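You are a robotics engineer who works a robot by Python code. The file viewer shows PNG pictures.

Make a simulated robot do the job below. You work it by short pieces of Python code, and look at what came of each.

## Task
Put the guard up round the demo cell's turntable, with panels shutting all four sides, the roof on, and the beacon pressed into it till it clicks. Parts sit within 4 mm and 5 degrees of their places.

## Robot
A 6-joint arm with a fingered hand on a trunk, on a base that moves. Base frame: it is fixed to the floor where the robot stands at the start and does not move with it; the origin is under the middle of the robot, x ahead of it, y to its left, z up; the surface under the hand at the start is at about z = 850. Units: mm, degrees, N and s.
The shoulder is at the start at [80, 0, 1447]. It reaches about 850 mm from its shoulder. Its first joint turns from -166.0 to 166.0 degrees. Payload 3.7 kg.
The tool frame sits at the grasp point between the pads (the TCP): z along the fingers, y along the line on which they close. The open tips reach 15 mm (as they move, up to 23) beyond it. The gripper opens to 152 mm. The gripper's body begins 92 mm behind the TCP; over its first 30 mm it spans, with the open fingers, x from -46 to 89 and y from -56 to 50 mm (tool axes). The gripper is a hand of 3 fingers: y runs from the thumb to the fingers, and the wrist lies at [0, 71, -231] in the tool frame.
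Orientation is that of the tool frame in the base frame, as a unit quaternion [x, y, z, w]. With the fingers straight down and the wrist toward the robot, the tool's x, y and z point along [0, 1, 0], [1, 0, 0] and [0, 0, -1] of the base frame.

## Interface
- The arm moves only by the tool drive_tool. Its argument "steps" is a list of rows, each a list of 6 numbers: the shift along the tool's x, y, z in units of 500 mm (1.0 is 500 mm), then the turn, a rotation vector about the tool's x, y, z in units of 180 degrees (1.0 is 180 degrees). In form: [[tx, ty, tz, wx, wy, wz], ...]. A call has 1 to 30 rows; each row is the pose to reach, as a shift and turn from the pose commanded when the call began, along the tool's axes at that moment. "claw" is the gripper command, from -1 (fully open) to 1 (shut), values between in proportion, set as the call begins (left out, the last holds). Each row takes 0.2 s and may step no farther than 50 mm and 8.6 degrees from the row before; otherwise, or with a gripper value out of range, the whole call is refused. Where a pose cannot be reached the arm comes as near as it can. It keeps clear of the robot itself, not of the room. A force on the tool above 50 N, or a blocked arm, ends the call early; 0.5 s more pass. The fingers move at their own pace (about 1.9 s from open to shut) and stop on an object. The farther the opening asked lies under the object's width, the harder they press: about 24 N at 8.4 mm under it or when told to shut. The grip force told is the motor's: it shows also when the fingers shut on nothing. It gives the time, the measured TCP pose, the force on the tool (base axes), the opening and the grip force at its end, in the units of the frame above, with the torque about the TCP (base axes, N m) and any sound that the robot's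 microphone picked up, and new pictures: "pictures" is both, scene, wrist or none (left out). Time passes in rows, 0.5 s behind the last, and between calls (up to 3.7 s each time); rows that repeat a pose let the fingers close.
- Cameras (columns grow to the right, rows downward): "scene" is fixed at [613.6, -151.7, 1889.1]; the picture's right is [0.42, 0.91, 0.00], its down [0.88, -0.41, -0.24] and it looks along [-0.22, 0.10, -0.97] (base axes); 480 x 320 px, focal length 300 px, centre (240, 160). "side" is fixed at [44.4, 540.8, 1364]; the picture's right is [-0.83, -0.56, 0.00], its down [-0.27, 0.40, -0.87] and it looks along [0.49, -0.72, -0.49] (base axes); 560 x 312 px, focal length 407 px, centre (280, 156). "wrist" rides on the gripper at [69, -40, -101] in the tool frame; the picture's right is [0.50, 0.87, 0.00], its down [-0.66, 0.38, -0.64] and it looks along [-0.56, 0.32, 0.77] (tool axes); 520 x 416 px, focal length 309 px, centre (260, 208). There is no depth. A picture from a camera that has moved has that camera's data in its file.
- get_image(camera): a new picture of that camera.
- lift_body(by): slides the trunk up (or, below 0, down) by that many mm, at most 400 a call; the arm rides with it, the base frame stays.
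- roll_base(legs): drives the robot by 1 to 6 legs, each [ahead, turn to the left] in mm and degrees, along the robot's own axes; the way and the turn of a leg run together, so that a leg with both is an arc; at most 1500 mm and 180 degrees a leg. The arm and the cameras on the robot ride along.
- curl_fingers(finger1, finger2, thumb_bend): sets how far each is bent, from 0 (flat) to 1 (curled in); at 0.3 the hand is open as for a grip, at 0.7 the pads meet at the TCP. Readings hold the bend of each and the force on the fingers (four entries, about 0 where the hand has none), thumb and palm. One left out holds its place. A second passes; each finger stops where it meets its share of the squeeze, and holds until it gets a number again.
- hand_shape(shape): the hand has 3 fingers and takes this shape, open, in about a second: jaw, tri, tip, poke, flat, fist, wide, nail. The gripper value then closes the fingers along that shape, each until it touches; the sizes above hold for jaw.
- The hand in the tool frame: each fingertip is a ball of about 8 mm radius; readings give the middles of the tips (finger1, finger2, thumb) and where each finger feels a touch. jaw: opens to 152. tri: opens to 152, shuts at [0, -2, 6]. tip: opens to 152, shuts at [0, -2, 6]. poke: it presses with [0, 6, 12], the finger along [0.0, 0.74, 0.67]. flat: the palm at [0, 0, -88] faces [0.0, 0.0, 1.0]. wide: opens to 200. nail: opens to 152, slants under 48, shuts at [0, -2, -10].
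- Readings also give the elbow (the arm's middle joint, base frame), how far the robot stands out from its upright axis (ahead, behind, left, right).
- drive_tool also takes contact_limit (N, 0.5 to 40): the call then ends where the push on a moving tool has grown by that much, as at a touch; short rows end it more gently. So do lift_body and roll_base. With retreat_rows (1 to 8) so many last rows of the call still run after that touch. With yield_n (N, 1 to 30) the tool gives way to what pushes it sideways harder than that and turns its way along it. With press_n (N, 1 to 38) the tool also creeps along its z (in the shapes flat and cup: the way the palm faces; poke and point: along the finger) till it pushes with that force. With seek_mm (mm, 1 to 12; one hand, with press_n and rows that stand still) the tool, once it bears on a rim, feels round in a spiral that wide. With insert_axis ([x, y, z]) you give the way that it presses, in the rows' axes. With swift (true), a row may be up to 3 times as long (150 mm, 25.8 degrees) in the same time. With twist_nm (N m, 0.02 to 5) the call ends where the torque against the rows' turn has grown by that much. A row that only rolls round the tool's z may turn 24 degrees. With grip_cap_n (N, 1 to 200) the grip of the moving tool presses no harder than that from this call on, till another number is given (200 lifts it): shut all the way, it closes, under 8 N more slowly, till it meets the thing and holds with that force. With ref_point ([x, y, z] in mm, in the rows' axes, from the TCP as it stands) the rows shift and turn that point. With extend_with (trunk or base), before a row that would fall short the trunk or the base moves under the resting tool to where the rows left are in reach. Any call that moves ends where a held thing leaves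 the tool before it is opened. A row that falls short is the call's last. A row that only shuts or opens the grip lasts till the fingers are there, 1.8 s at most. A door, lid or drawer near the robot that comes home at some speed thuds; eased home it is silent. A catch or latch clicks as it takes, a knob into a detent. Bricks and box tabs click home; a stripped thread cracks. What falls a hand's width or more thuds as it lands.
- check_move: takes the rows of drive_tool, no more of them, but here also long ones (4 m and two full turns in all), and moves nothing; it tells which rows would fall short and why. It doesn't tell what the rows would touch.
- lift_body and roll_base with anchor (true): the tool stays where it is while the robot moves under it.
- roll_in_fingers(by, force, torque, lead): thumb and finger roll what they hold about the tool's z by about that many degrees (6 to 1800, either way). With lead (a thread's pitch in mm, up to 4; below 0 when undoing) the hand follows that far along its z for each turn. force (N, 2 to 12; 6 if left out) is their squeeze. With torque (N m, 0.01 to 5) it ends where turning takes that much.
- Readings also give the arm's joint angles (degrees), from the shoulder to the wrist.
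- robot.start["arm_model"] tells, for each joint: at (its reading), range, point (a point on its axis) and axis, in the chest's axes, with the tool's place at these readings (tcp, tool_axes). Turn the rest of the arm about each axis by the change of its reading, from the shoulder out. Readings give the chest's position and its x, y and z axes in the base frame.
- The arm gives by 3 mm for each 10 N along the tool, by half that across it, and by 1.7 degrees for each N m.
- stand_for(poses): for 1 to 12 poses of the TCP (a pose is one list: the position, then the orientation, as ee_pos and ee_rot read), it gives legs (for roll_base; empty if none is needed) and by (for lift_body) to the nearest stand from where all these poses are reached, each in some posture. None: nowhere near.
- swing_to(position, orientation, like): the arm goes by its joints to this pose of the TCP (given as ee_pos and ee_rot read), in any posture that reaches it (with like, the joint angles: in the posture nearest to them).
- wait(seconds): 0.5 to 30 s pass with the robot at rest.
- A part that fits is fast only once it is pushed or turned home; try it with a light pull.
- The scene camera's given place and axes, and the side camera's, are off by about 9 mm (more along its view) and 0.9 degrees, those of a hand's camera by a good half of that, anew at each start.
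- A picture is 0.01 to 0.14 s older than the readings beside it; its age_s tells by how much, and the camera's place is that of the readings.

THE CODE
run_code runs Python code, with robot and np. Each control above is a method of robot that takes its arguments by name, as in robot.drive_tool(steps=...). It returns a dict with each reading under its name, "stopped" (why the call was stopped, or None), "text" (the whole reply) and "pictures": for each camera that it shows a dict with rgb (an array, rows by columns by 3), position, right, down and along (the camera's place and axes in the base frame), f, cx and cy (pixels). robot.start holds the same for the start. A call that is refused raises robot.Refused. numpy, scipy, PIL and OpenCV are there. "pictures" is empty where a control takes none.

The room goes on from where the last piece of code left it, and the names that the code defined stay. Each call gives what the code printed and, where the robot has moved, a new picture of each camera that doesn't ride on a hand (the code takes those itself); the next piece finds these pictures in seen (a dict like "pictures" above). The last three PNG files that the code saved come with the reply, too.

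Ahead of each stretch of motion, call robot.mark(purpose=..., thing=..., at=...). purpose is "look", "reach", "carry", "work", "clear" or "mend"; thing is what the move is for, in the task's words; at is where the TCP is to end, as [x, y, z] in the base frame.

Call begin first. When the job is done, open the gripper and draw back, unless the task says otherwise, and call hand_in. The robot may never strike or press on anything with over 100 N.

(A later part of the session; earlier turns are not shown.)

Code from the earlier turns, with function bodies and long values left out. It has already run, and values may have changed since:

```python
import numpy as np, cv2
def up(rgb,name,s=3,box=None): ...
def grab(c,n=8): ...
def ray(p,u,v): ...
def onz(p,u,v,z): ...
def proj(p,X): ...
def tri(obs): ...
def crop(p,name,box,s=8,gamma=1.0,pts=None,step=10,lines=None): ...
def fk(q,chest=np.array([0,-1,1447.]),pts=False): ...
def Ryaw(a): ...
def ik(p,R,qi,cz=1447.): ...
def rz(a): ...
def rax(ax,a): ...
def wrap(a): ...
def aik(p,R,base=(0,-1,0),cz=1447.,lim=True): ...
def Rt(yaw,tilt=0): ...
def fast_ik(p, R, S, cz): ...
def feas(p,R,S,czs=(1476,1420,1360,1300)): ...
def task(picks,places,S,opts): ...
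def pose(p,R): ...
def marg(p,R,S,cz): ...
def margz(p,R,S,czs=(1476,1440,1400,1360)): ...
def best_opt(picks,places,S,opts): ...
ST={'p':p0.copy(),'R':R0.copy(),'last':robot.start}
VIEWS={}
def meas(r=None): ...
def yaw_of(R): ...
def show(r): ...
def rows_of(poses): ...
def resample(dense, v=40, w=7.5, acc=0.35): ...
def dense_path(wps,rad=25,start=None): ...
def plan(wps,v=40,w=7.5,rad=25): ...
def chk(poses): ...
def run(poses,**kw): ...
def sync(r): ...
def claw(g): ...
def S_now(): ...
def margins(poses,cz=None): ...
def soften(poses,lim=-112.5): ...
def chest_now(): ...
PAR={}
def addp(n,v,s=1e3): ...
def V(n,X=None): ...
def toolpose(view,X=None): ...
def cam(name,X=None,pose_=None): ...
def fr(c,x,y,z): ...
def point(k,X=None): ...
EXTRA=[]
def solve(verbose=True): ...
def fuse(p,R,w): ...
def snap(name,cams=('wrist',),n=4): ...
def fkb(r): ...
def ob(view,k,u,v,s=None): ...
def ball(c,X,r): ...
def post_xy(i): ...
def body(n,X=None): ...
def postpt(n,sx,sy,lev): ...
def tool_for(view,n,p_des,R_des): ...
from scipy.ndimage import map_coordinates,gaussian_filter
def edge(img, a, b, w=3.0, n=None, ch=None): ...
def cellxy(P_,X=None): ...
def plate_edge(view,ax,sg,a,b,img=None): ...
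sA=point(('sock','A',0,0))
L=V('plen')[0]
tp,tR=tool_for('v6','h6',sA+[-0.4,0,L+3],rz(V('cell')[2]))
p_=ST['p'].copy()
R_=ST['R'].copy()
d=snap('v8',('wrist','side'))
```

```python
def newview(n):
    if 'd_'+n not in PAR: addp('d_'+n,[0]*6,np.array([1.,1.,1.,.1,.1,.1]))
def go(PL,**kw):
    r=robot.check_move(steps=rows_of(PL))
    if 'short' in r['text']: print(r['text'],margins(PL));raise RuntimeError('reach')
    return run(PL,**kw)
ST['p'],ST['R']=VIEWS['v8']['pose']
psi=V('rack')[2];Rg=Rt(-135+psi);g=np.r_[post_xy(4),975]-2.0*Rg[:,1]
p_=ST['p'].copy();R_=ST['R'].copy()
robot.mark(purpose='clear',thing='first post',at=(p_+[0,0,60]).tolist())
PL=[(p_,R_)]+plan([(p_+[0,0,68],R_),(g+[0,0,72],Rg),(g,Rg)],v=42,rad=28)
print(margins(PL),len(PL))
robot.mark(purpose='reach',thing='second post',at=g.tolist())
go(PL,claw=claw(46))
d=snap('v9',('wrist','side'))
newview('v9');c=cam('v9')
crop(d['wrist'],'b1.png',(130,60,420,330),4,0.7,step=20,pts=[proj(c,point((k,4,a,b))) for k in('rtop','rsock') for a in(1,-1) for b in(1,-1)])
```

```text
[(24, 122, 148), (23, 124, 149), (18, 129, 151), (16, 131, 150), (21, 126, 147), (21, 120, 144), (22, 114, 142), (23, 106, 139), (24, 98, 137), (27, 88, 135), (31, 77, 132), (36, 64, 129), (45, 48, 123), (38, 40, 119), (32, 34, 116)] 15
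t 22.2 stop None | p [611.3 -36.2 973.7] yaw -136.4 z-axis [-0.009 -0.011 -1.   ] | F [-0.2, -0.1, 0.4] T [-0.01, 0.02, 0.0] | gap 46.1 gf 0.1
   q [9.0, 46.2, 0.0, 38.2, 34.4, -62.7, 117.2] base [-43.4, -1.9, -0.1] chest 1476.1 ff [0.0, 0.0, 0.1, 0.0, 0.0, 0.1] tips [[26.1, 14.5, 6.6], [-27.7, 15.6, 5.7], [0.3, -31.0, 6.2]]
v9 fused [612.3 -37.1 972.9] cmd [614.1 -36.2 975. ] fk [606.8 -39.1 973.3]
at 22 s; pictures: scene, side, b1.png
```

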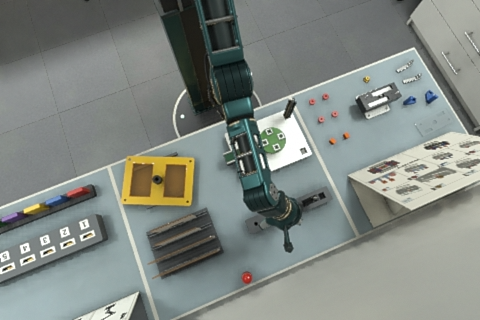

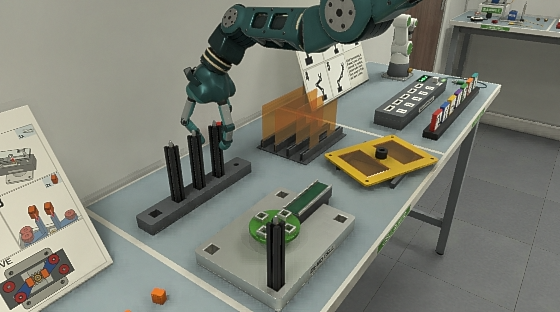

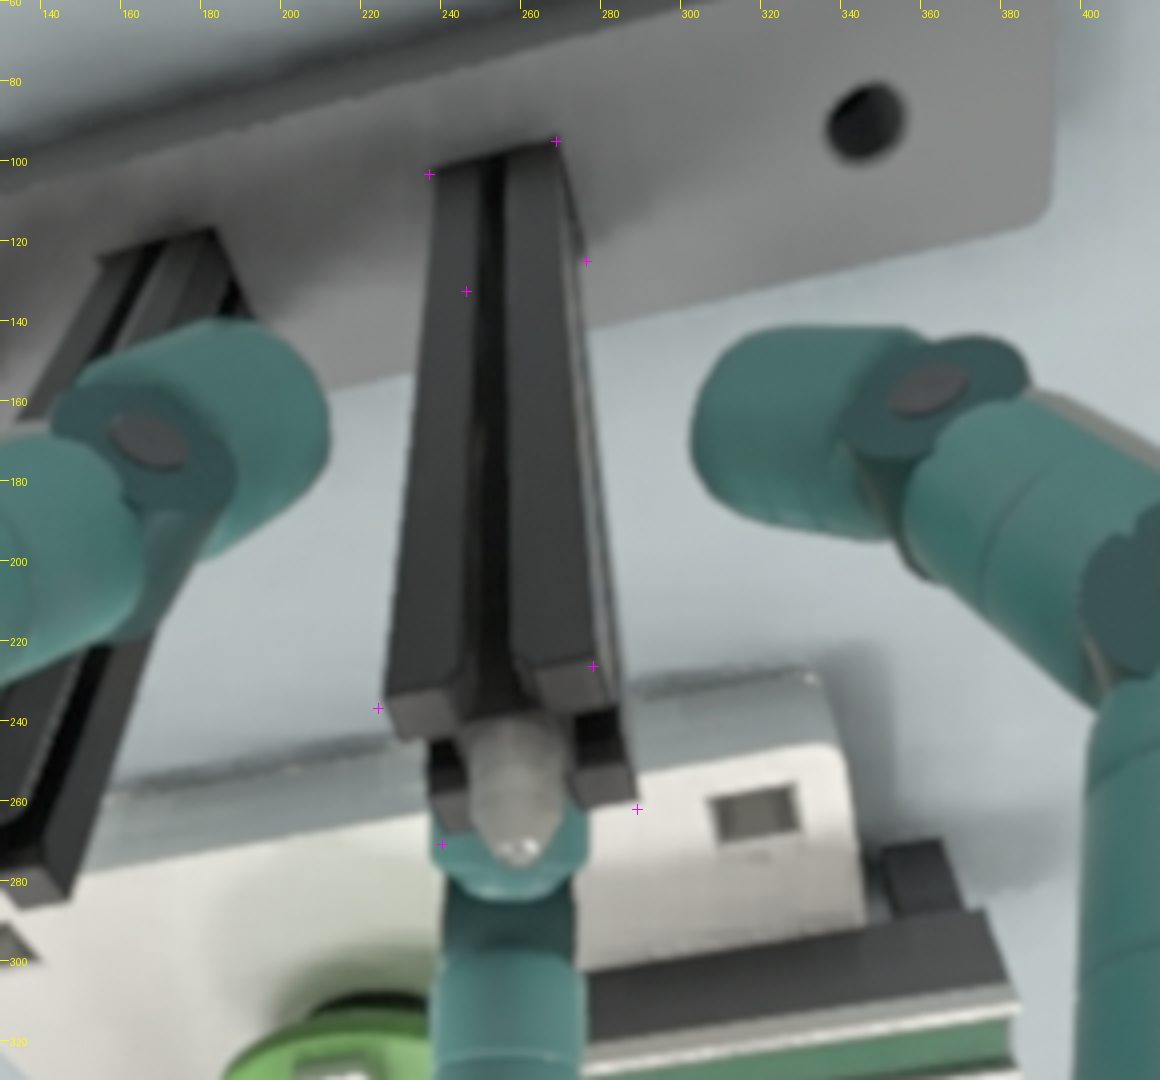

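```python
for k,u,v in [(('rsock',4,1,1),238.2,102.8),(('rsock',4,1,-1),269.2,94.5),(('rsock',4,-1,-1),276.8,124.2),(('rsock',3,1,1),154,125),(('rsock',3,1,-1),184,116.5),(('rtop',4,1,1),226,234),(('rtop',4,1,-1),279.2,223.5),(('rtop',4,-1,-1),289.5,260),(('rtop',4,-1,1),241,268.5),(('sock','C',1,1),306.8,259),(('sock','C',1,-1),329.2,255.5),(('sock','C',-1,1),309,271.8),(('sock','C',-1,-1),331,268),('hole',346.5,90.5)]: ob('v9',k,u,v)
for k,u,v in [(('A',1,1),242,91.5),(('A',1,-1),273,91.5)]: ob('v7',('sock',)+k,u,v)
plate_edge('v7',0,-1,(285,135.3),(320,135.3))
solve(['he','cell','zp','rack','zt','d_v9'])
ST['p'],ST['R']=toolpose('v9');p_=ST['p'].copy();R_=ST['R'].copy()
sD=point(('sock','D',0,0));off=p_[:2]-post_xy(4)
PL=plan([(p_+[0,0,32],R_)],v=16)[:-1]
PL+=resample(dense_path([(p_+[0,0,72],R_),(np.r_[sD[:2]+off,p_[2]+72],R_),(np.r_[sD[:2]+off,p_[2]+36],R_)],rad=22,start=PL[-1]),35,7)
print(margins(PL));chk(PL)
run([(p_,R_)]*3,claw=1,grip_cap_n=12)
d=snap('v10')
crop(d['wrist'],'b1.png',(190,70,330,290),5,0.6,step=10)
```

```text
edge v7 0 -1 302.5 135.3 25
he [ 5.35 -2.11 -3.25  0.64  0.09 -0.34] +- [0.66 0.49 1.01 0.12 0.12 0.11]
cell [379.92  53.97  -1.6 ] +- [0.63 0.5  0.14]
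zp [876.81] +- [1.11]
rack [617.4  142.1   -1.54] +- [0.67 0.53 0.15]
zt [998.02] +- [1.12]
d_v9 [-0.28  0.09  0.89 -0.02  0.05  0.02] +- [0.58 0.51 0.55 0.09 0.08 0.08]
  res ('v2', ('sock', 'D', 1, 1)) [ 0.1 -1.3]
cost 59.21184406308441 143
[(34, 36, 117), (38, 40, 119), (42, 44, 121), (45, 47, 123), (40, 54, 126), (33, 68, 130), (27, 80, 132), (23, 90, 133), (20, 99, 134), (17, 107, 135), (14, 114, 135), (11, 121, 135), (9, 127, 135), (8, 132, 133), (12, 130, 129), (14, 128, 128)]
16 rows: every row is in reach
fingertips at the last pose, as now bent (base frame): [[314.0, -77.0, 1003.0], [277.0, -38.0, 1003.0], [329.0, -26.0, 1002.0]]
t 24.1 stop None | p [611.5 -35.9 974. ] yaw -136.4 z-axis [-0.007 -0.01  -1.   ] | F [0.2, 0.0, -0.2] T [-0.03, -0.05, 0.07] | gap 18.6 gf 12.0
   q [9.0, 46.2, 0.0, 38.4, 34.4, -62.8, 117.1] base [-43.4, -1.9, -0.1] chest 1476.1 ff [9.7, 4.9, 0.0, 0.0, 9.7, 0.1] tips [[17.2, 9.9, 5.2], [-12.8, 7.0, 4.8], [0.3, -16.9, 6.0]]
   > mean force: [0.21, 0.12, 0.19]
   > touch: [[12.3, 6.4, 5.6], [-8.7, 3.2, 5.3], [4.2, -13.0, 6.4]]
v10 fused [612.5 -36.7 973.1] cmd [612.  -37.  973.7] fk [607.6 -39.2 974.3]
at 24 s; pictures: scene, side, b1.png
```

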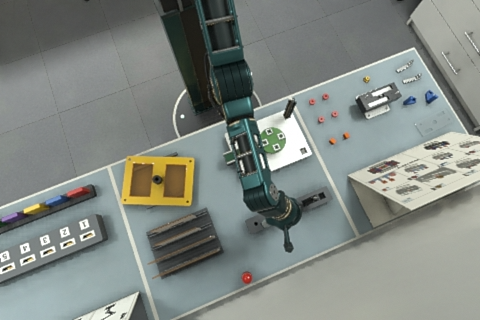

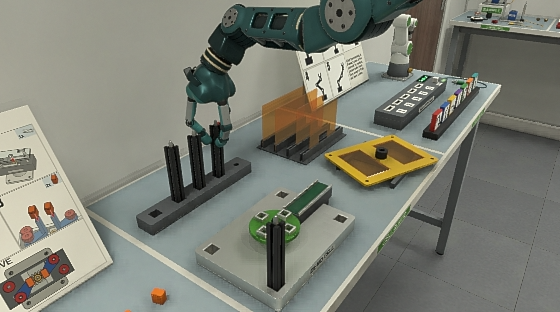

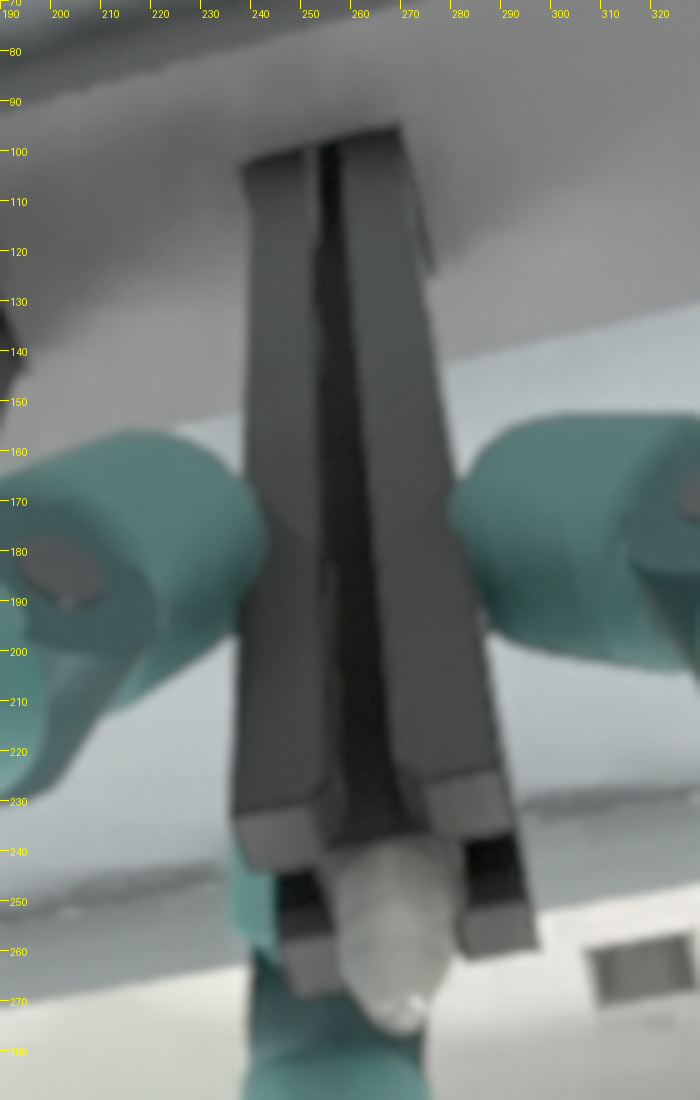

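```python
robot.mark(purpose='carry',thing='second post',at=[float(sD[0]),float(sD[1]),975])
go(PL)
d=snap('v11',('wrist','side'));crop(d['wrist'],'b1.png',(190,50,330,290),5,0.7,step=10)
crop(d['side'],'b2.png',(300,100,400,240),8,0.7)
```

```text
t 27.8 stop None | p [ 307.   -46.2 1007.9] yaw -136.4 z-axis [-0.007 -0.01  -1.   ] | F [-0.1, 0.0, -0.9] T [-0.01, -0.01, -0.05] | gap 18.7 gf 12.0
   q [23.3, -6.8, 0.0, 128.3, 36.4, -101.0, 126.9] base [-43.4, -1.9, -0.1] chest 1476.1 ff [13.3, 2.8, 0.2, 0.0, 12.3, 0.0] tips [[17.2, 9.9, 5.2], [-12.2, 6.9, 5.7], [0.5, -16.2, 5.4]]
   > touch: [[14.4, 5.9, 6.0], [-6.5, 3.0, 4.6], [3.4, -11.7, 5.8]]
v11 fused [ 306.7  -47.6 1007.6] cmd [ 306.5  -48.2 1009.7] fk [ 302.7  -49.1 1008.5]
at 28 s; pictures: scene, side, b1.png, b2.png
```

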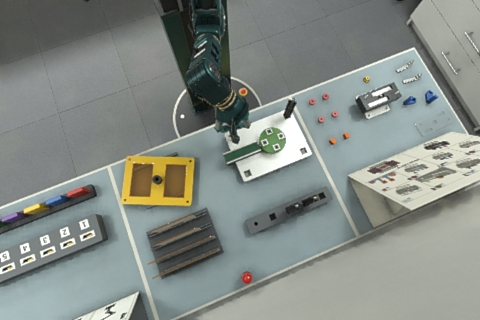

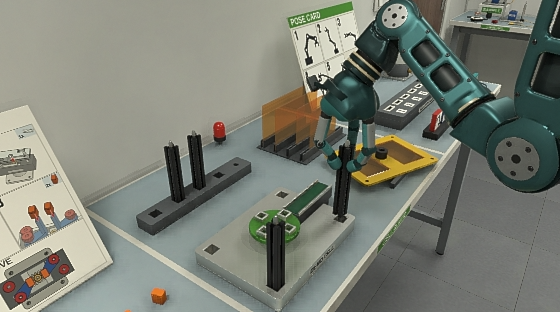

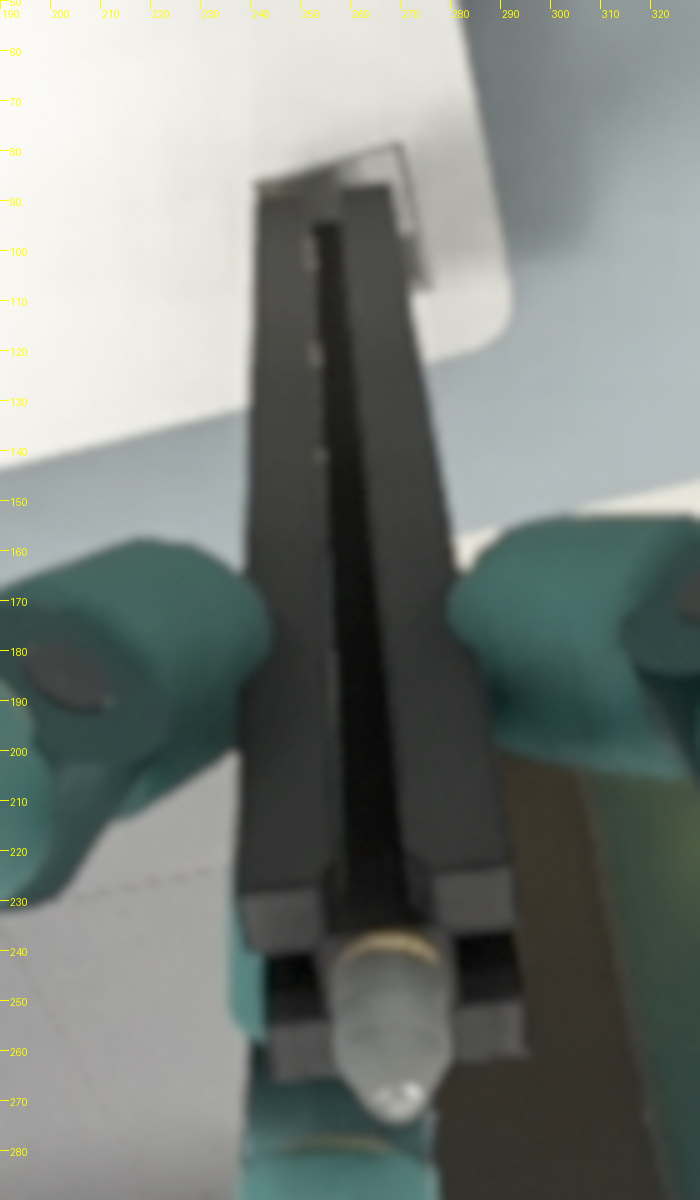

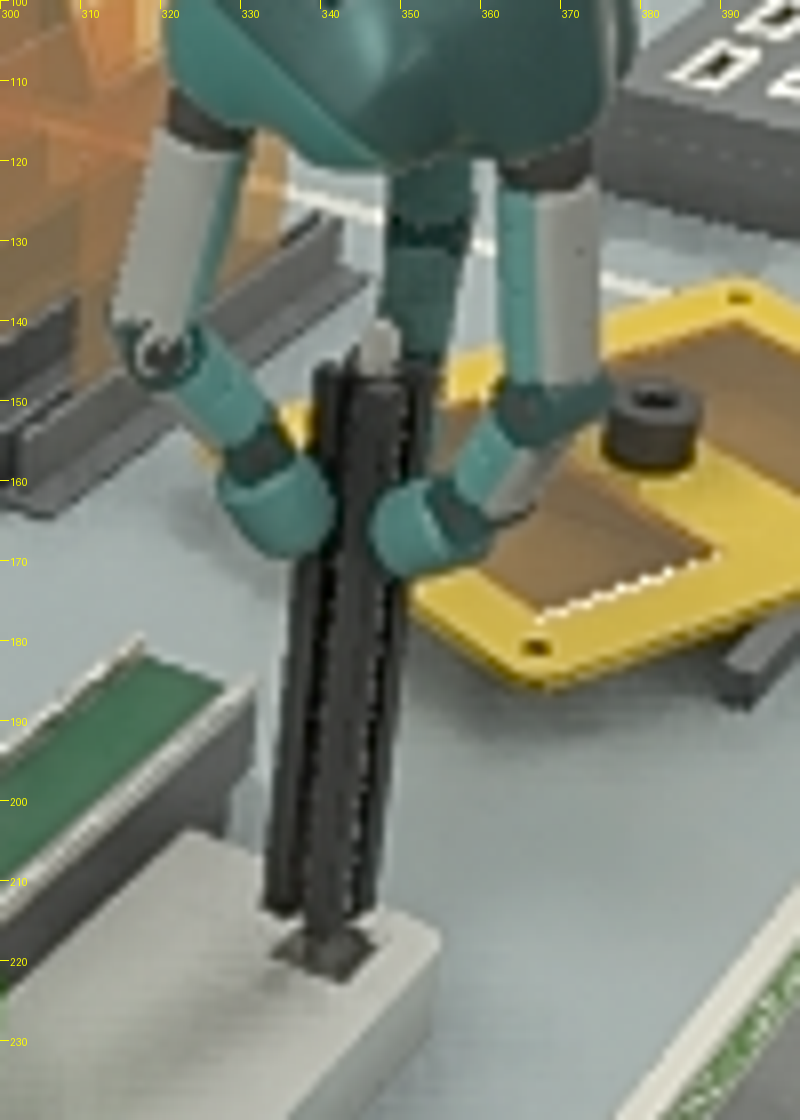

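```python
addp('h11',[307,-50,1033,2,0,-10])
for k,u,v in [((1,1,'t'),237.8,229.4),((1,-1,'t'),292.2,223),((-1,1,'t'),244.8,266),((-1,-1,'t'),295.8,260.6),((1,1,'b'),241.2,89.8),((1,-1,'b'),268,86.6)]: ob('v11',postpt('h11',*k),u,v)
for k,u,v in [((0,0,'p'),347.6,140),((1,1,'t'),339.1,145.7),((1,1,'b'),332.9,213.5),((-1,-1,'b'),346.9,213.5)]: ob('side',postpt('h11',*k),u,v,0.5)
for k,u,v in [(('D',1,1),240.6,86.4),(('D',1,-1),270,78.4),(('D',-1,-1),277,107.8)]: ob('v11',('sock',)+k,u,v)
plate_edge('v11',0,-1,(195,142.5),(235,132.5));plate_edge('v11',1,-1,(282,55),(287,80))
solve(['he','cell','zp','h11','d_v11'])
sD=point(('sock','D',0,0));L=V('plen')[0]
print('bottom',point(postpt('h11',0,0,'b')),'socket',sD)
ST['p'],ST['R']=toolpose('v11')
tp,tR=tool_for('v11','h11',sD+[0,0,L+3.5],rz(V('cell')[2]))
go(plan([(tp,tR)],v=10,w=5))
d=snap('v12',('wrist','side'))
crop(d['wrist'],'b1.png',(220,70,295,135),12,1.0,step=10)
crop(d['side'],'b2.png',(320,195,360,235),20,0.8,step=5)
crop(d['wrist'],'b3.png',(190,50,330,290),5,0.7,step=10)
```

```text
edge v11 0 -1 215.0 137.5 38
edge v11 1 -1 284.6 67.5 44
he [ 5.25 -2.06 -3.34  0.66  0.09 -0.34] +- [0.64 0.49 1.   0.12 0.12 0.1 ]
cell [379.82  53.9   -1.57] +- [0.61 0.45 0.12]
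zp [876.7] +- [1.1]
h11 [ 3.08800e+02 -5.16200e+01  1.03343e+03  1.63000e+00  2.80000e-01
 -9.44000e+00] +- [0.82 0.6  1.14 0.17 0.21 0.52]
d_v11 [ 0.26  0.41  0.22  0.    0.01 -0.  ] +- [0.56 0.58 0.69 0.1  0.09 0.1 ]
  res ('v2', ('sock', 'D', 1, 1)) [ 0.1 -1.4]
cost 64.01088158864852 156
bottom [308.7843652  -47.44720052 889.13242136] socket [306.99291639 -49.16620486 876.70217399]
t 29.1 stop None | p [305.  -45.7 999.7] yaw -128.8 z-axis [-0.003 -0.033 -0.999] | F [0.2, -0.4, -0.9] T [0.0, 0.05, 0.0] | gap 19.0 gf 12.0
   q [22.8, -6.9, 0.0, 126.5, 37.5, -103.1, 119.8] base [-43.4, -1.9, -0.1] chest 1476.1 ff [13.8, 2.8, 0.0, 0.0, 13.3, 0.0] tips [[17.2, 9.9, 5.2], [-12.3, 6.7, 4.1], [0.5, -16.2, 5.4]]
   > touch: [[14.2, 6.1, 6.2], [-7.7, 2.6, 3.9], [3.0, -10.9, 6.0]]
v12 fused [305.6 -45.7 999.5] cmd [304.7 -45.8 998.8] fk [300.  -47.6 999.4]
at 29 s; pictures: scene, side, b1.png, b2.png, b3.png
```

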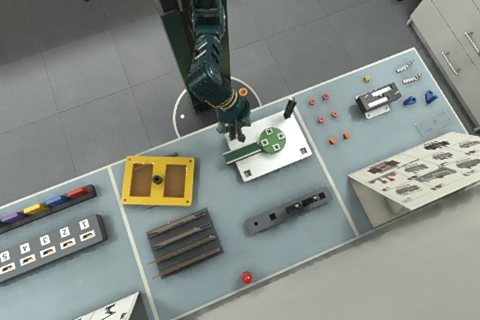

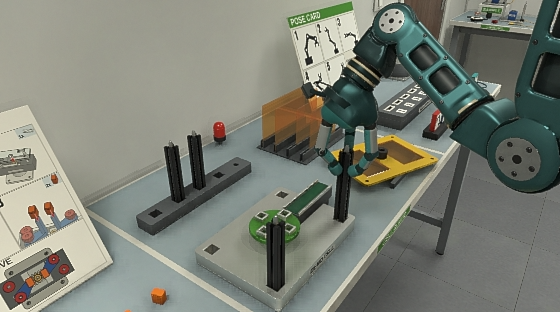

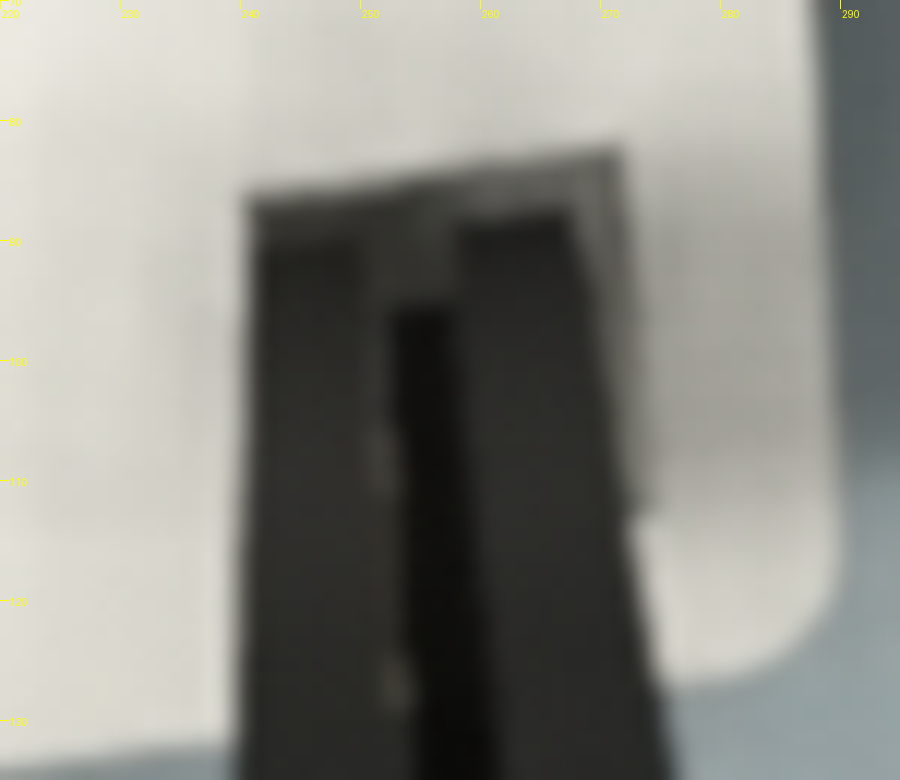

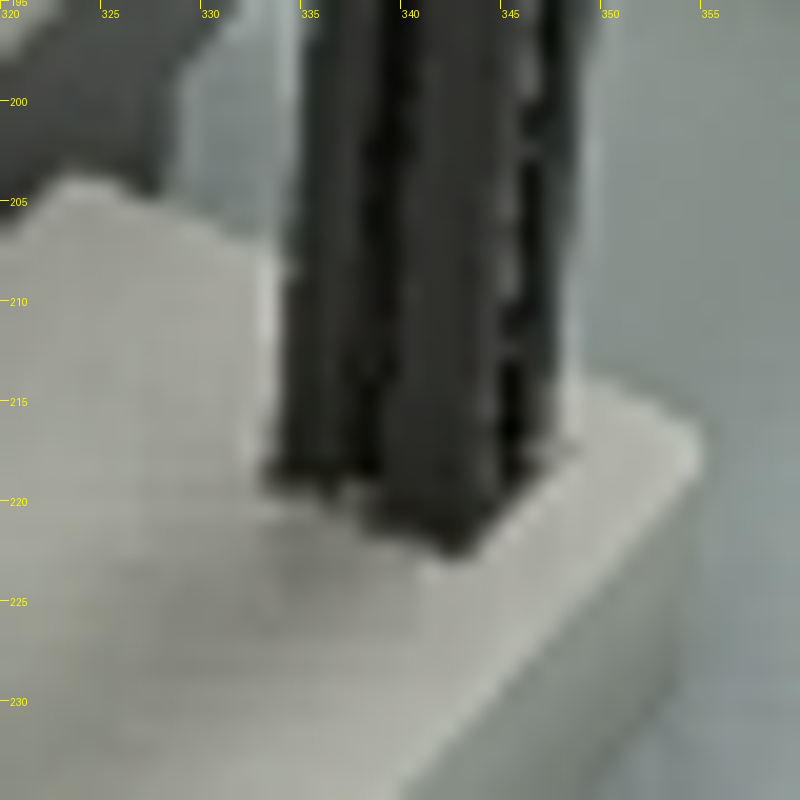

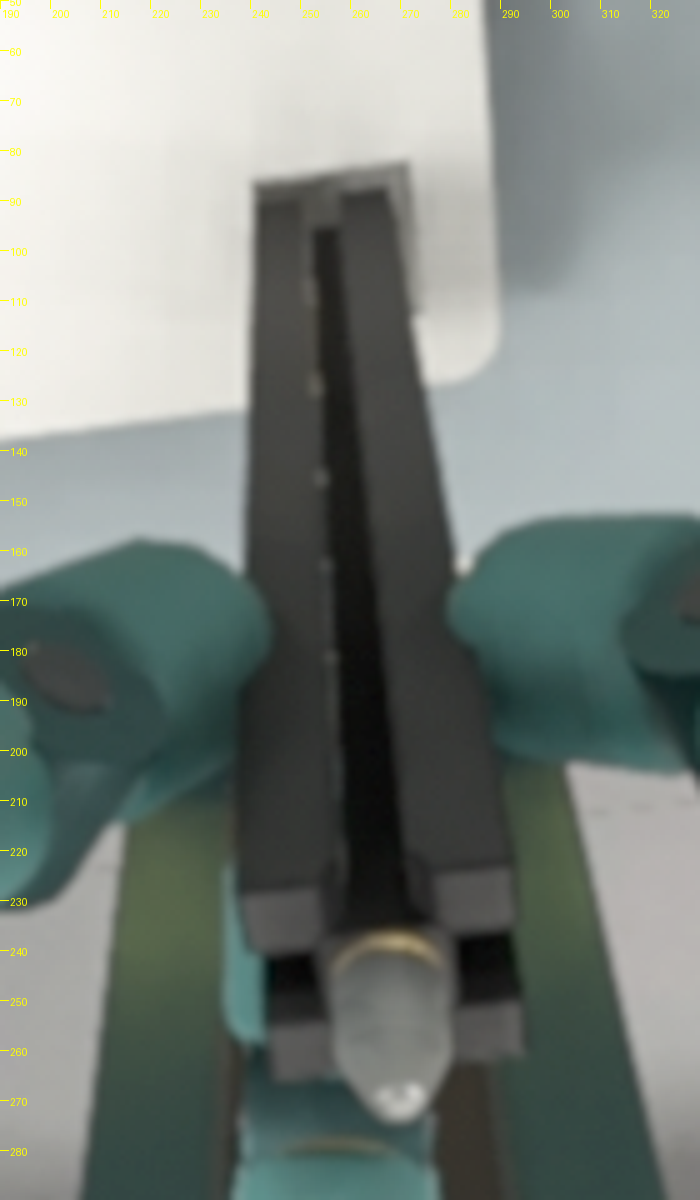

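```python
p_=ST['p'].copy();R_=ST['R'].copy()
run([(p_+[0.6,-1.4,-z],R_) for z in [0.5,3,6,11,16,21,25,28,31]],contact_limit=6)
d=snap('v13',('wrist','side'))
crop(d['wrist'],'b1.png',(190,50,330,290),4,0.7,step=10)
```

```text
t 31.5 stop stopped in row 9: the force on the tool changed by as much as was asked; the commanded pose now lies on the row's line, as far along as the tool got | p [305.6 -47.  974. ] yaw -128.8 z-axis [-0.001 -0.034 -0.999] | F [0.1, 0.4, 0.3] T [0.02, -0.01, 0.01] | gap 19.3 gf 11.9
   q [23.2, -8.2, 0.0, 121.7, 37.0, -98.4, 115.8] base [-43.4, -1.9, -0.1] chest 1476.0 ff [15.0, 2.2, 0.1, 0.0, 14.9, 0.0] tips [[17.2, 9.9, 5.2], [-12.3, 6.7, 4.1], [0.5, -16.2, 5.4]]
   > touch: [[13.4, 6.3, 4.7], [-7.7, 3.4, 4.1], [2.3, -11.8, 7.3]]
   > stopped in row 9: the force on the tool changed by as much as was asked; the commanded pose now lies on the row's line, as far along as the tool got
v13 fused [305.7 -48.  973.2] cmd [305.6 -47.  974. ] fk [300.8 -49.4 973. ]
at 32 s; pictures: scene, side, b1.png
```

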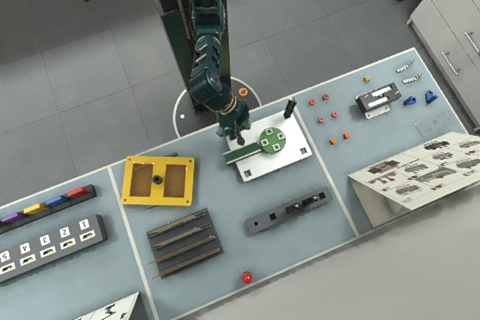

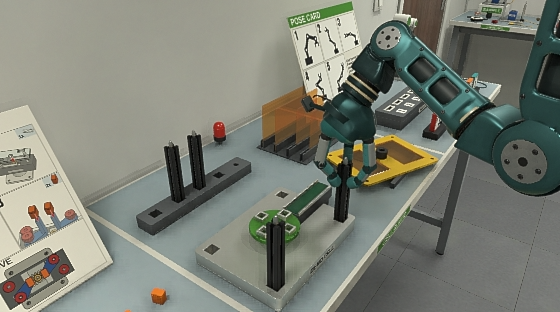

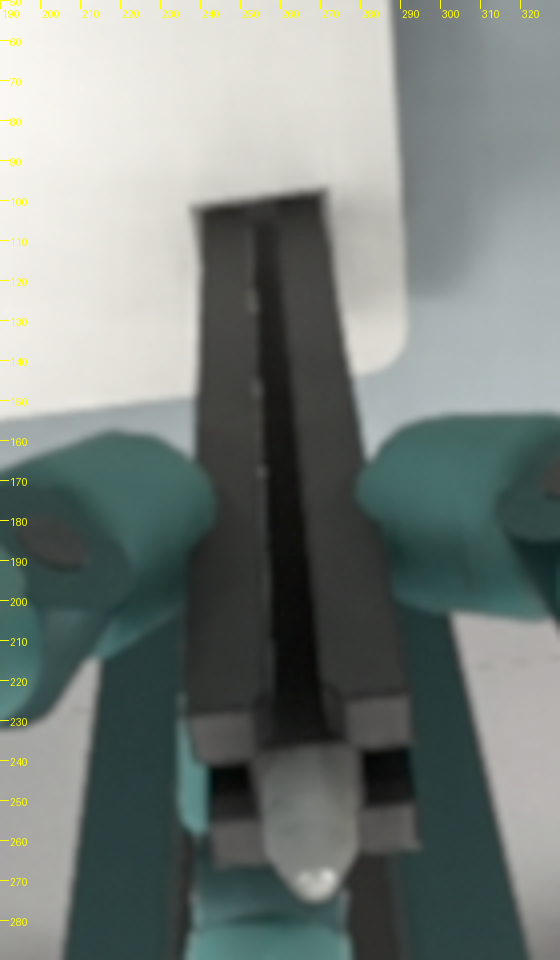

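```python
ST['p'],ST['R']=VIEWS['v13']['pose']
psi=V('rack')[2];Rg=Rt(-120+psi);g=np.r_[post_xy(3),975]+[2.0,0,0]
p_=ST['p'].copy();R_=ST['R'].copy()
robot.mark(purpose='clear',thing='second post',at=(p_+[0,0,68]).tolist())
PL=[(p_,R_)]+plan([(p_+[0,0,70],Rt(-135)),(g+[0,0,72],Rg),(g,Rg)],v=42,rad=26)
print(margins(PL),len(PL))
robot.mark(purpose='reach',thing='third post',at=g.tolist())
go(PL,claw=claw(46))
d=snap('v14',('wrist',))
newview('v14');c=cam('v14')
crop(d['wrist'],'b1.png',(130,60,420,330),4,0.7,step=20,pts=[proj(c,point((k,3,a,b))) for k in('rtop','rsock') for a in(1,-1) for b in(1,-1)])
print(toolpose('v14')[0]-g)
```

```text
[(17, 121, 116), (15, 124, 119), (11, 128, 125), (8, 130, 132), (10, 123, 133), (12, 116, 133), (15, 107, 132), (18, 98, 130), (22, 87, 128), (26, 75, 124), (32, 59, 120), (39, 41, 112), (28, 30, 106), None] 14
t 36.0 stop None | p [614.2  22.3 975.9] yaw -121.7 z-axis [-0.002 -0.006 -1.   ] | F [0.7, 0.5, -0.2] T [0.0, -0.01, -0.02] | gap 47.7 gf 0.0
   q [3.9, 51.0, 0.0, 28.3, 38.9, -64.2, 105.0] base [-43.4, -1.9, -0.1] chest 1476.1 ff [0.1, 0.1, 0.0, 0.1, 0.0, 0.0] tips [[27.1, 16.1, 6.4], [-26.7, 16.1, 6.3], [0.2, -31.1, 5.8]]
v14 fused [615.1  21.9 975.1] cmd [616.1  22.1 975. ] fk [609.9  19.6 974.7]
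[-1.07194046 -0.21087674  0.08750329]
at 36 s; pictures: scene, side, b1.png
```

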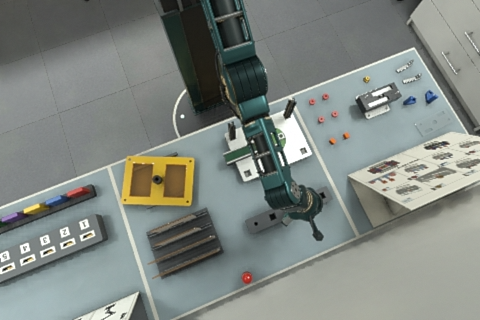

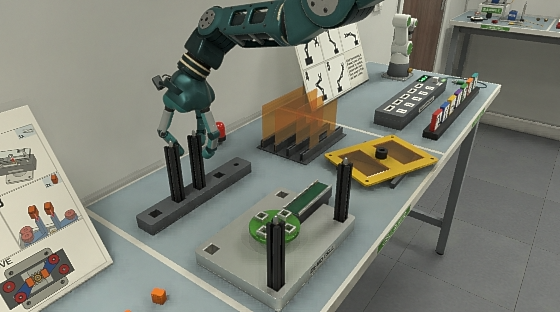

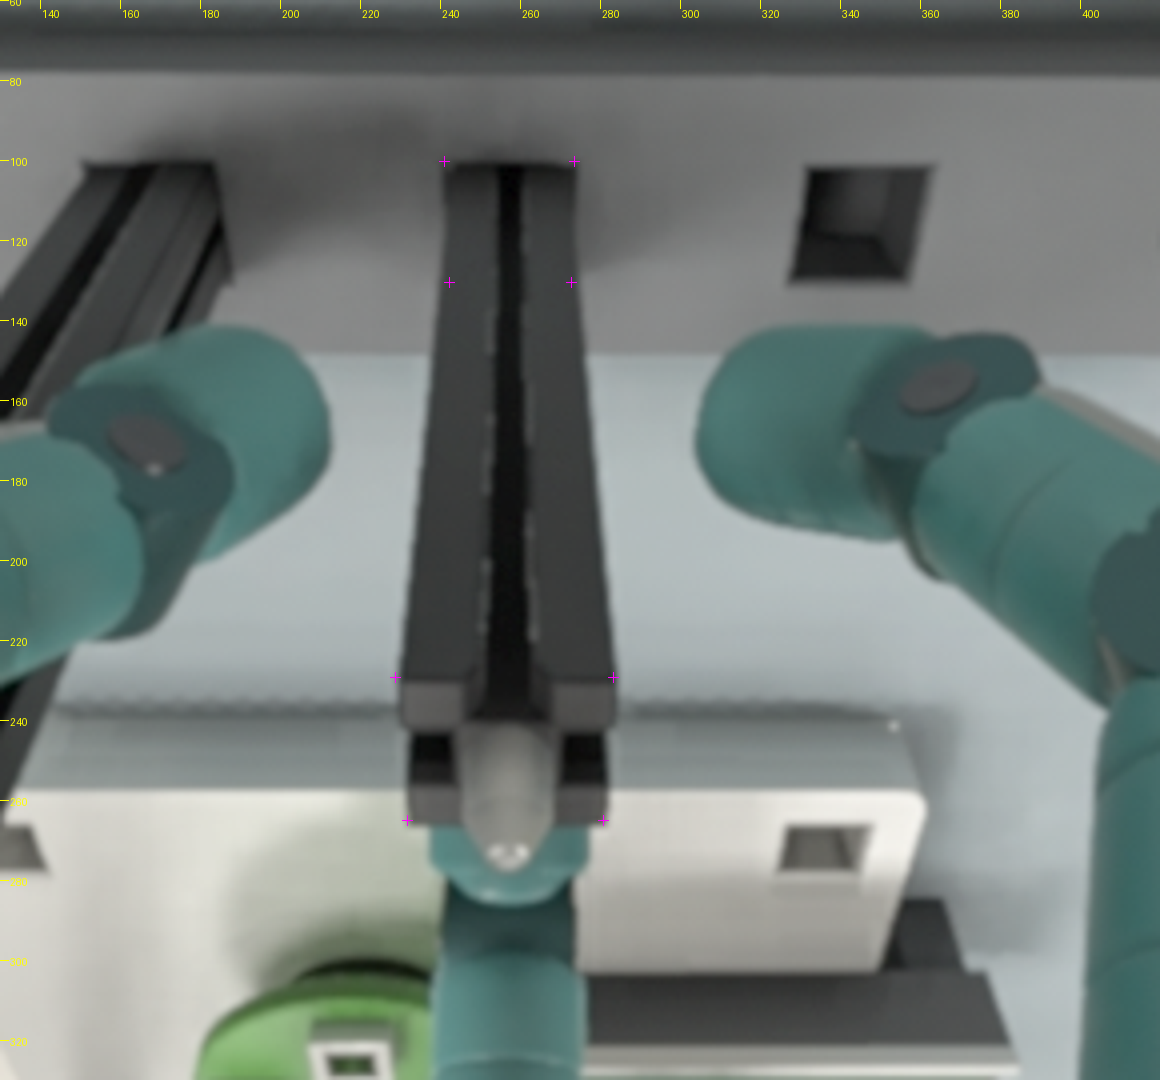

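```python
def pick_carry(i,sk,view,nv):
    ST['p'],ST['R']=toolpose(view);p_=ST['p'].copy();R_=ST['R'].copy()
    s=point(('sock',sk,0,0));off=p_[:2]-post_xy(i)
    PL=plan([(p_+[0,0,32],R_)],v=16)[:-1]
    PL+=resample(dense_path([(p_+[0,0,48],R_),(np.r_[s[:2]+off,p_[2]+48],R_),(np.r_[s[:2]+off,p_[2]+31],R_)],rad=14,start=PL[-1]),35,7)
    print(margins(PL));assert 'short' not in chk(PL)['text']
    run([(p_,R_)]*2,claw=1,grip_cap_n=12)
    robot.mark(purpose='carry',thing='post',at=[float(s[0]),float(s[1]),975])
    go(PL)
    d=snap(nv,('wrist','side'));newview(nv);crop(d['wrist'],'b1.png',(190,50,330,290),5,0.7,step=10)
    u,v=proj(cam('side'),s);u=int(u);v=int(v)
    crop(d['side'],'b2.png',(u-30,v-95,u+30,v+15),10,0.7)
    crop(d['wrist'],'b3.png',(220,65,295,130),12,1.0,step=10)
    return d
d=pick_carry(3,'C','v14','v15')
```

```text
[(23, 25, 104), (30, 32, 108), (34, 36, 110), (39, 41, 112), (36, 54, 116), (29, 67, 118), (24, 78, 119), (20, 87, 120), (16, 94, 119), (14, 98, 118), (16, 96, 117)]
11 rows: every row is in reach
fingertips at the last pose, as now bent (base frame): [[463.0, -80.0, 1000.0], [417.0, -52.0, 1000.0], [464.0, -26.0, 1000.0]]
t 37.9 stop None | p [614.2  22.5 974.6] yaw -121.7 z-axis [-0.002 -0.006 -1.   ] | F [0.4, 0.1, 0.0] T [0.01, -0.03, -0.02] | gap 21.2 gf 12.1
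   q [3.9, 51.0, 0.0, 28.3, 38.9, -64.1, 105.0] base [-43.4, -1.9, -0.1] chest 1476.1 ff [8.9, 6.7, 0.1, 0.0, 9.6, 0.0] tips [[18.1, 9.6, 4.9], [-11.0, 5.7, 4.1], [0.6, -17.1, 4.6]]
   > mean force: [-0.19, -0.08, 0.14]
   > touch: [[13.6, 5.5, 4.4], [-5.7, 1.7, 3.9], [3.1, -12.7, 5.3]]
t 40.6 stop None | p [ 447.1  -52.1 1005.3] yaw -121.7 z-axis [-0.002 -0.006 -1.   ] | F [0.3, 0.5, -0.5] T [0.0, 0.01, 0.03] | gap 20.2 gf 12.0
   q [16.9, 17.0, 0.0, 97.5, 38.8, -99.8, 116.7] base [-43.4, -1.9, -0.1] chest 1475.3 ff [10.5, 6.1, 0.1, 0.0, 10.9, 0.1] tips [[18.1, 9.6, 4.9], [-9.6, 5.7, 4.1], [0.6, -17.1, 4.6]]
   > touch: [[14.0, 4.0, 5.0], [-6.3, 1.8, 3.8], [2.8, -12.4, 4.7]]
v15 fused [ 447.9  -52.7 1005.3] cmd [ 447.8  -53.2 1006.1] fk [ 442.5  -55.9 1004.8]
at 41 s; pictures: scene, side, b1.png, b2.png, b3.png
```

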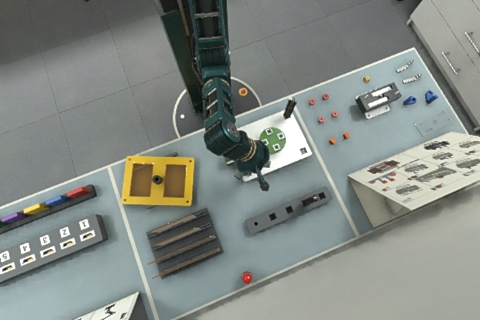

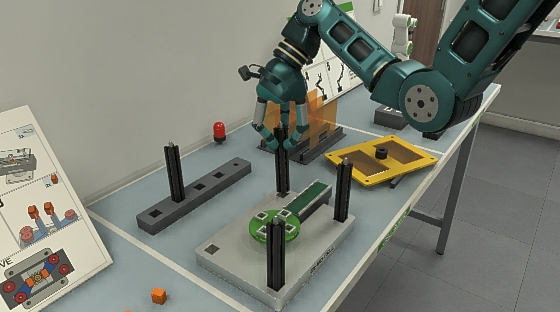

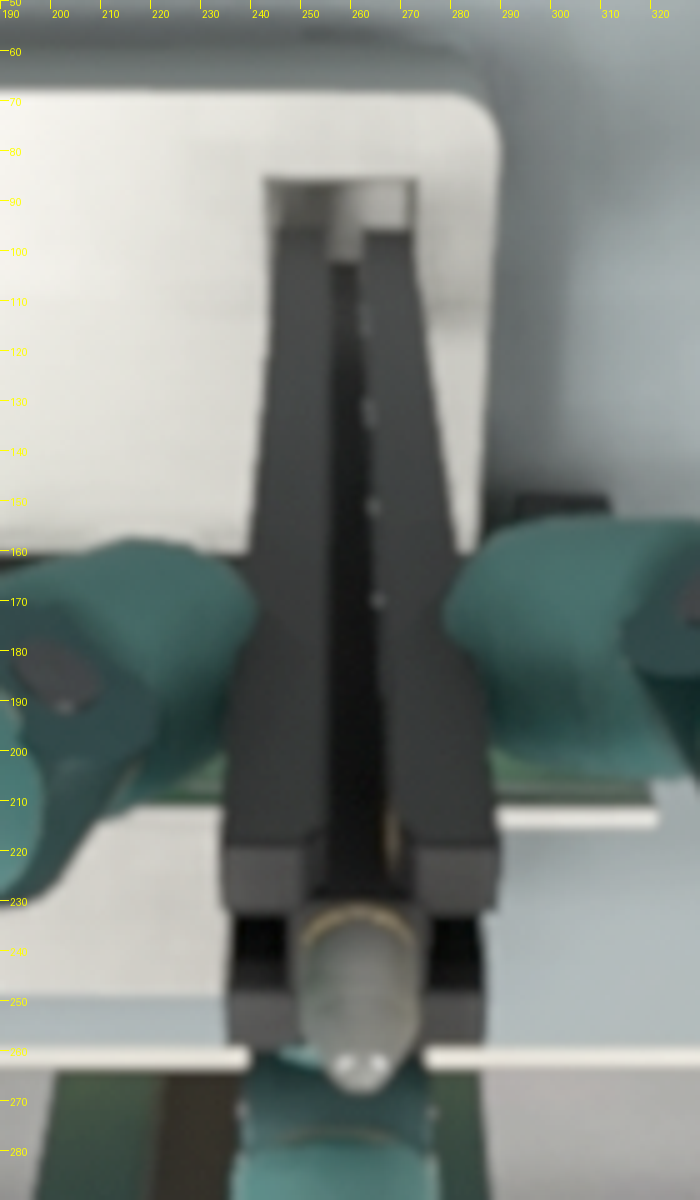

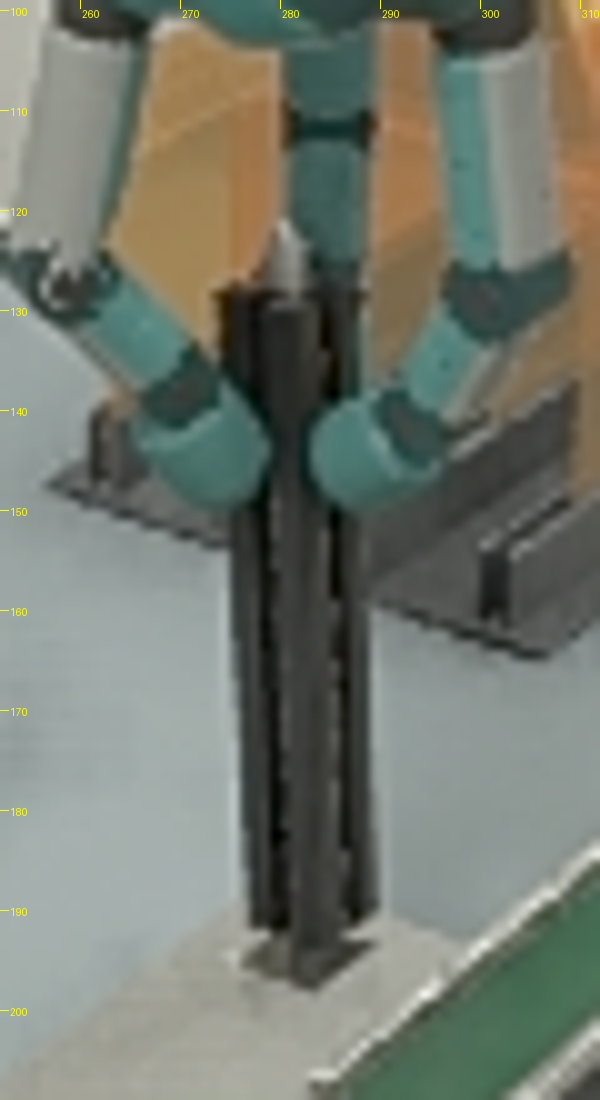

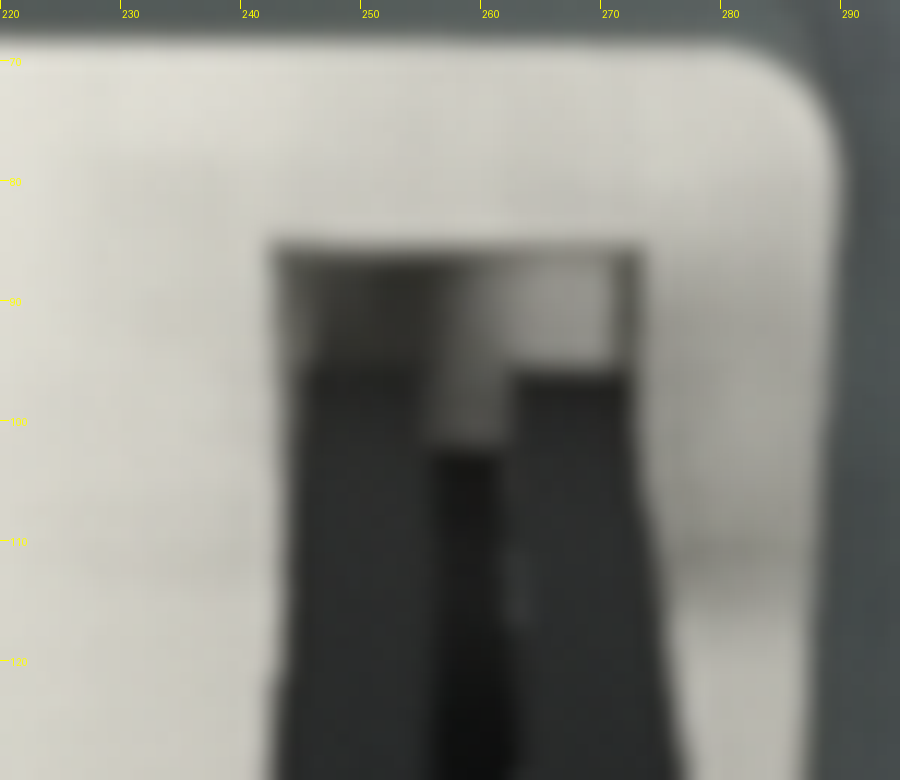

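```python
def fit_post(view,n,sk,wr_,sd_,so):
    s=point(('sock',sk,0,0));addp(n,[s[0],s[1],1030,0,0,-2])
    for k,(u,v) in zip([(1,1,'t'),(1,-1,'t'),(-1,1,'t'),(-1,-1,'t'),(1,1,'b'),(1,-1,'b')],wr_): ob(view,postpt(n,*k),u,v)
    for k,(u,v) in zip([(0,0,'p'),(1,1,'t'),(-1,-1,'t'),(1,1,'b'),(-1,-1,'b')],sd_): ob('side',postpt(n,*k),u,v,0.6)
    for k,(u,v) in zip([(1,1),(1,-1)],so): ob(view,('sock',sk)+k,u,v)
    solve(['cell','zp',n,'d_'+view])
    s=point(('sock',sk,0,0));print('bottom-socket',point(postpt(n,0,0,'b'))-s)
    ST['p'],ST['R']=toolpose(view)
    return tool_for(view,n,s+[0,0,V('plen')[0]+3.5],rz(V('cell')[2]))
tp,tR=fit_post('v15','h15','C',[(234.2,219.2),(290.2,219.2),(235.4,259.4),(287.2,259.4),(245.3,95.7),(272.3,96)],[(280.4,120.8),(273.4,128.2),(288.6,127.8),(276.9,191.5),(290,190.3)],[(242.3,85.2),(273.7,85.4)])
go(plan([(tp,tR)],v=10,w=5))
d=snap('v16',('wrist',))
crop(d['wrist'],'b1.png',(220,70,295,135),12,1.0,step=10)
```

```text
cell [379.86  53.91  -1.56] +- [0.6  0.43 0.12]
zp [876.7] +- [1.09]
d_v15 [-0.27 -0.17  0.14 -0.    0.   -0.  ] +- [0.53 0.48 0.7  0.1  0.1  0.1 ]
h15 [ 4.52320e+02 -5.46900e+01  1.02989e+03  3.90000e-01  3.38000e+00
 -2.09000e+00] +- [0.77 0.53 1.13 0.17 0.21 0.46]
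  res ('v2', ('sock', 'D', 1, 1)) [ 0.1 -1.4]
cost 68.10215267085889 169
bottom-socket [-3.10784479 -0.41467768  9.25834787]
t 41.6 stop None | p [444.5 -51.1 999.6] yaw -121.0 z-axis [ 0.061 -0.013 -0.998] | F [-0.2, -0.4, -1.0] T [0.0, -0.02, -0.01] | gap 20.1 gf 11.7
   q [17.0, 13.9, 0.0, 100.4, 39.2, -97.2, 113.9] base [-43.4, -1.9, -0.1] chest 1476.6 ff [10.6, 5.5, 0.0, 0.1, 11.0, 0.0] tips [[18.1, 9.6, 4.9], [-9.6, 6.2, 5.4], [0.6, -17.1, 4.6]]
   > touch: [[13.3, 5.5, 5.4], [-5.9, 1.6, 4.6], [3.6, -11.6, 5.7]]
v16 fused [444.6 -50.7 999.9] cmd [443.7 -51.4 999.6] fk [ 439.6  -53.2 1000.7]
at 42 s; pictures: scene, side, b1.png
```

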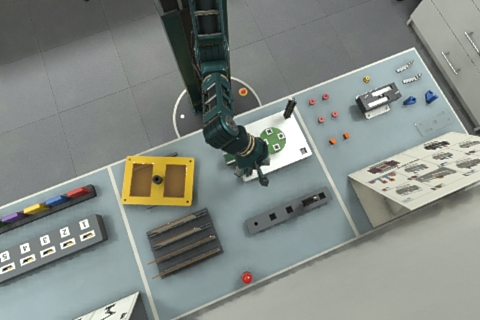

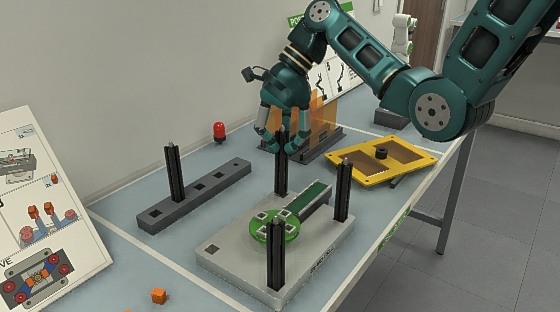

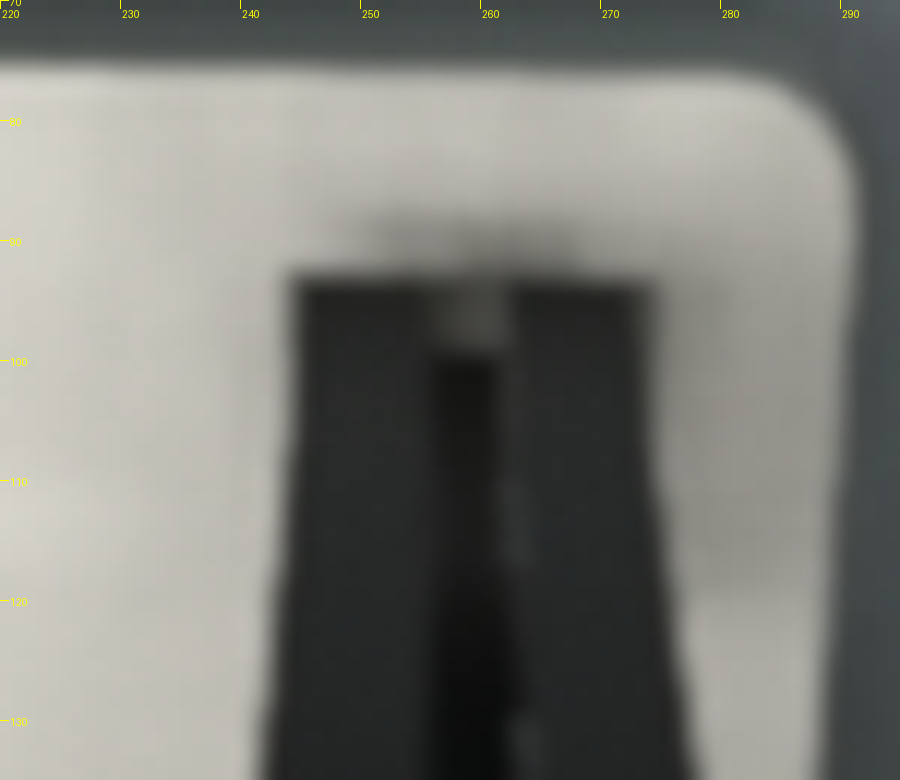

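```python
p_=ST['p'].copy();R_=rax([0,1,0],0.8)@ST['R']
run([(p_+[-0.8,-0.3,-z],R_) for z in [0,1.5,4,8,14,20,25,28,31]],contact_limit=6)
d=snap('v17',('wrist',))
crop(d['wrist'],'b1.png',(190,50,330,290),4,0.7,step=10)
```

```text
t 44.2 stop stopped in row 9: the force on the tool changed by as much as was asked; the commanded pose now lies on the row's line, as far along as the tool got | p [443.7 -51.5 972.9] yaw -121.0 z-axis [ 0.045 -0.017 -0.999] | F [0.0, -0.1, 0.1] T [0.01, 0.01, 0.01] | gap 20.3 gf 11.4
   q [16.9, 13.4, 0.0, 95.4, 38.5, -93.6, 110.9] base [-43.4, -1.9, -0.1] chest 1476.6 ff [12.4, 5.8, 0.0, 0.0, 13.1, 0.0] tips [[18.1, 9.6, 4.9], [-10.4, 6.0, 4.1], [-0.4, -16.1, 4.8]]
   > touch: [[14.0, 5.2, 4.1], [-5.8, 1.7, 4.7], [2.5, -12.4, 4.7]]
   > stopped in row 9: the force on the tool changed by as much as was asked; the commanded pose now lies on the row's line, as far along as the tool got
v17 fused [443.7 -51.5 973.2] cmd [443.7 -51.5 972.9] fk [439.3 -54.1 974.2]
at 44 s; pictures: scene, side, b1.png
```

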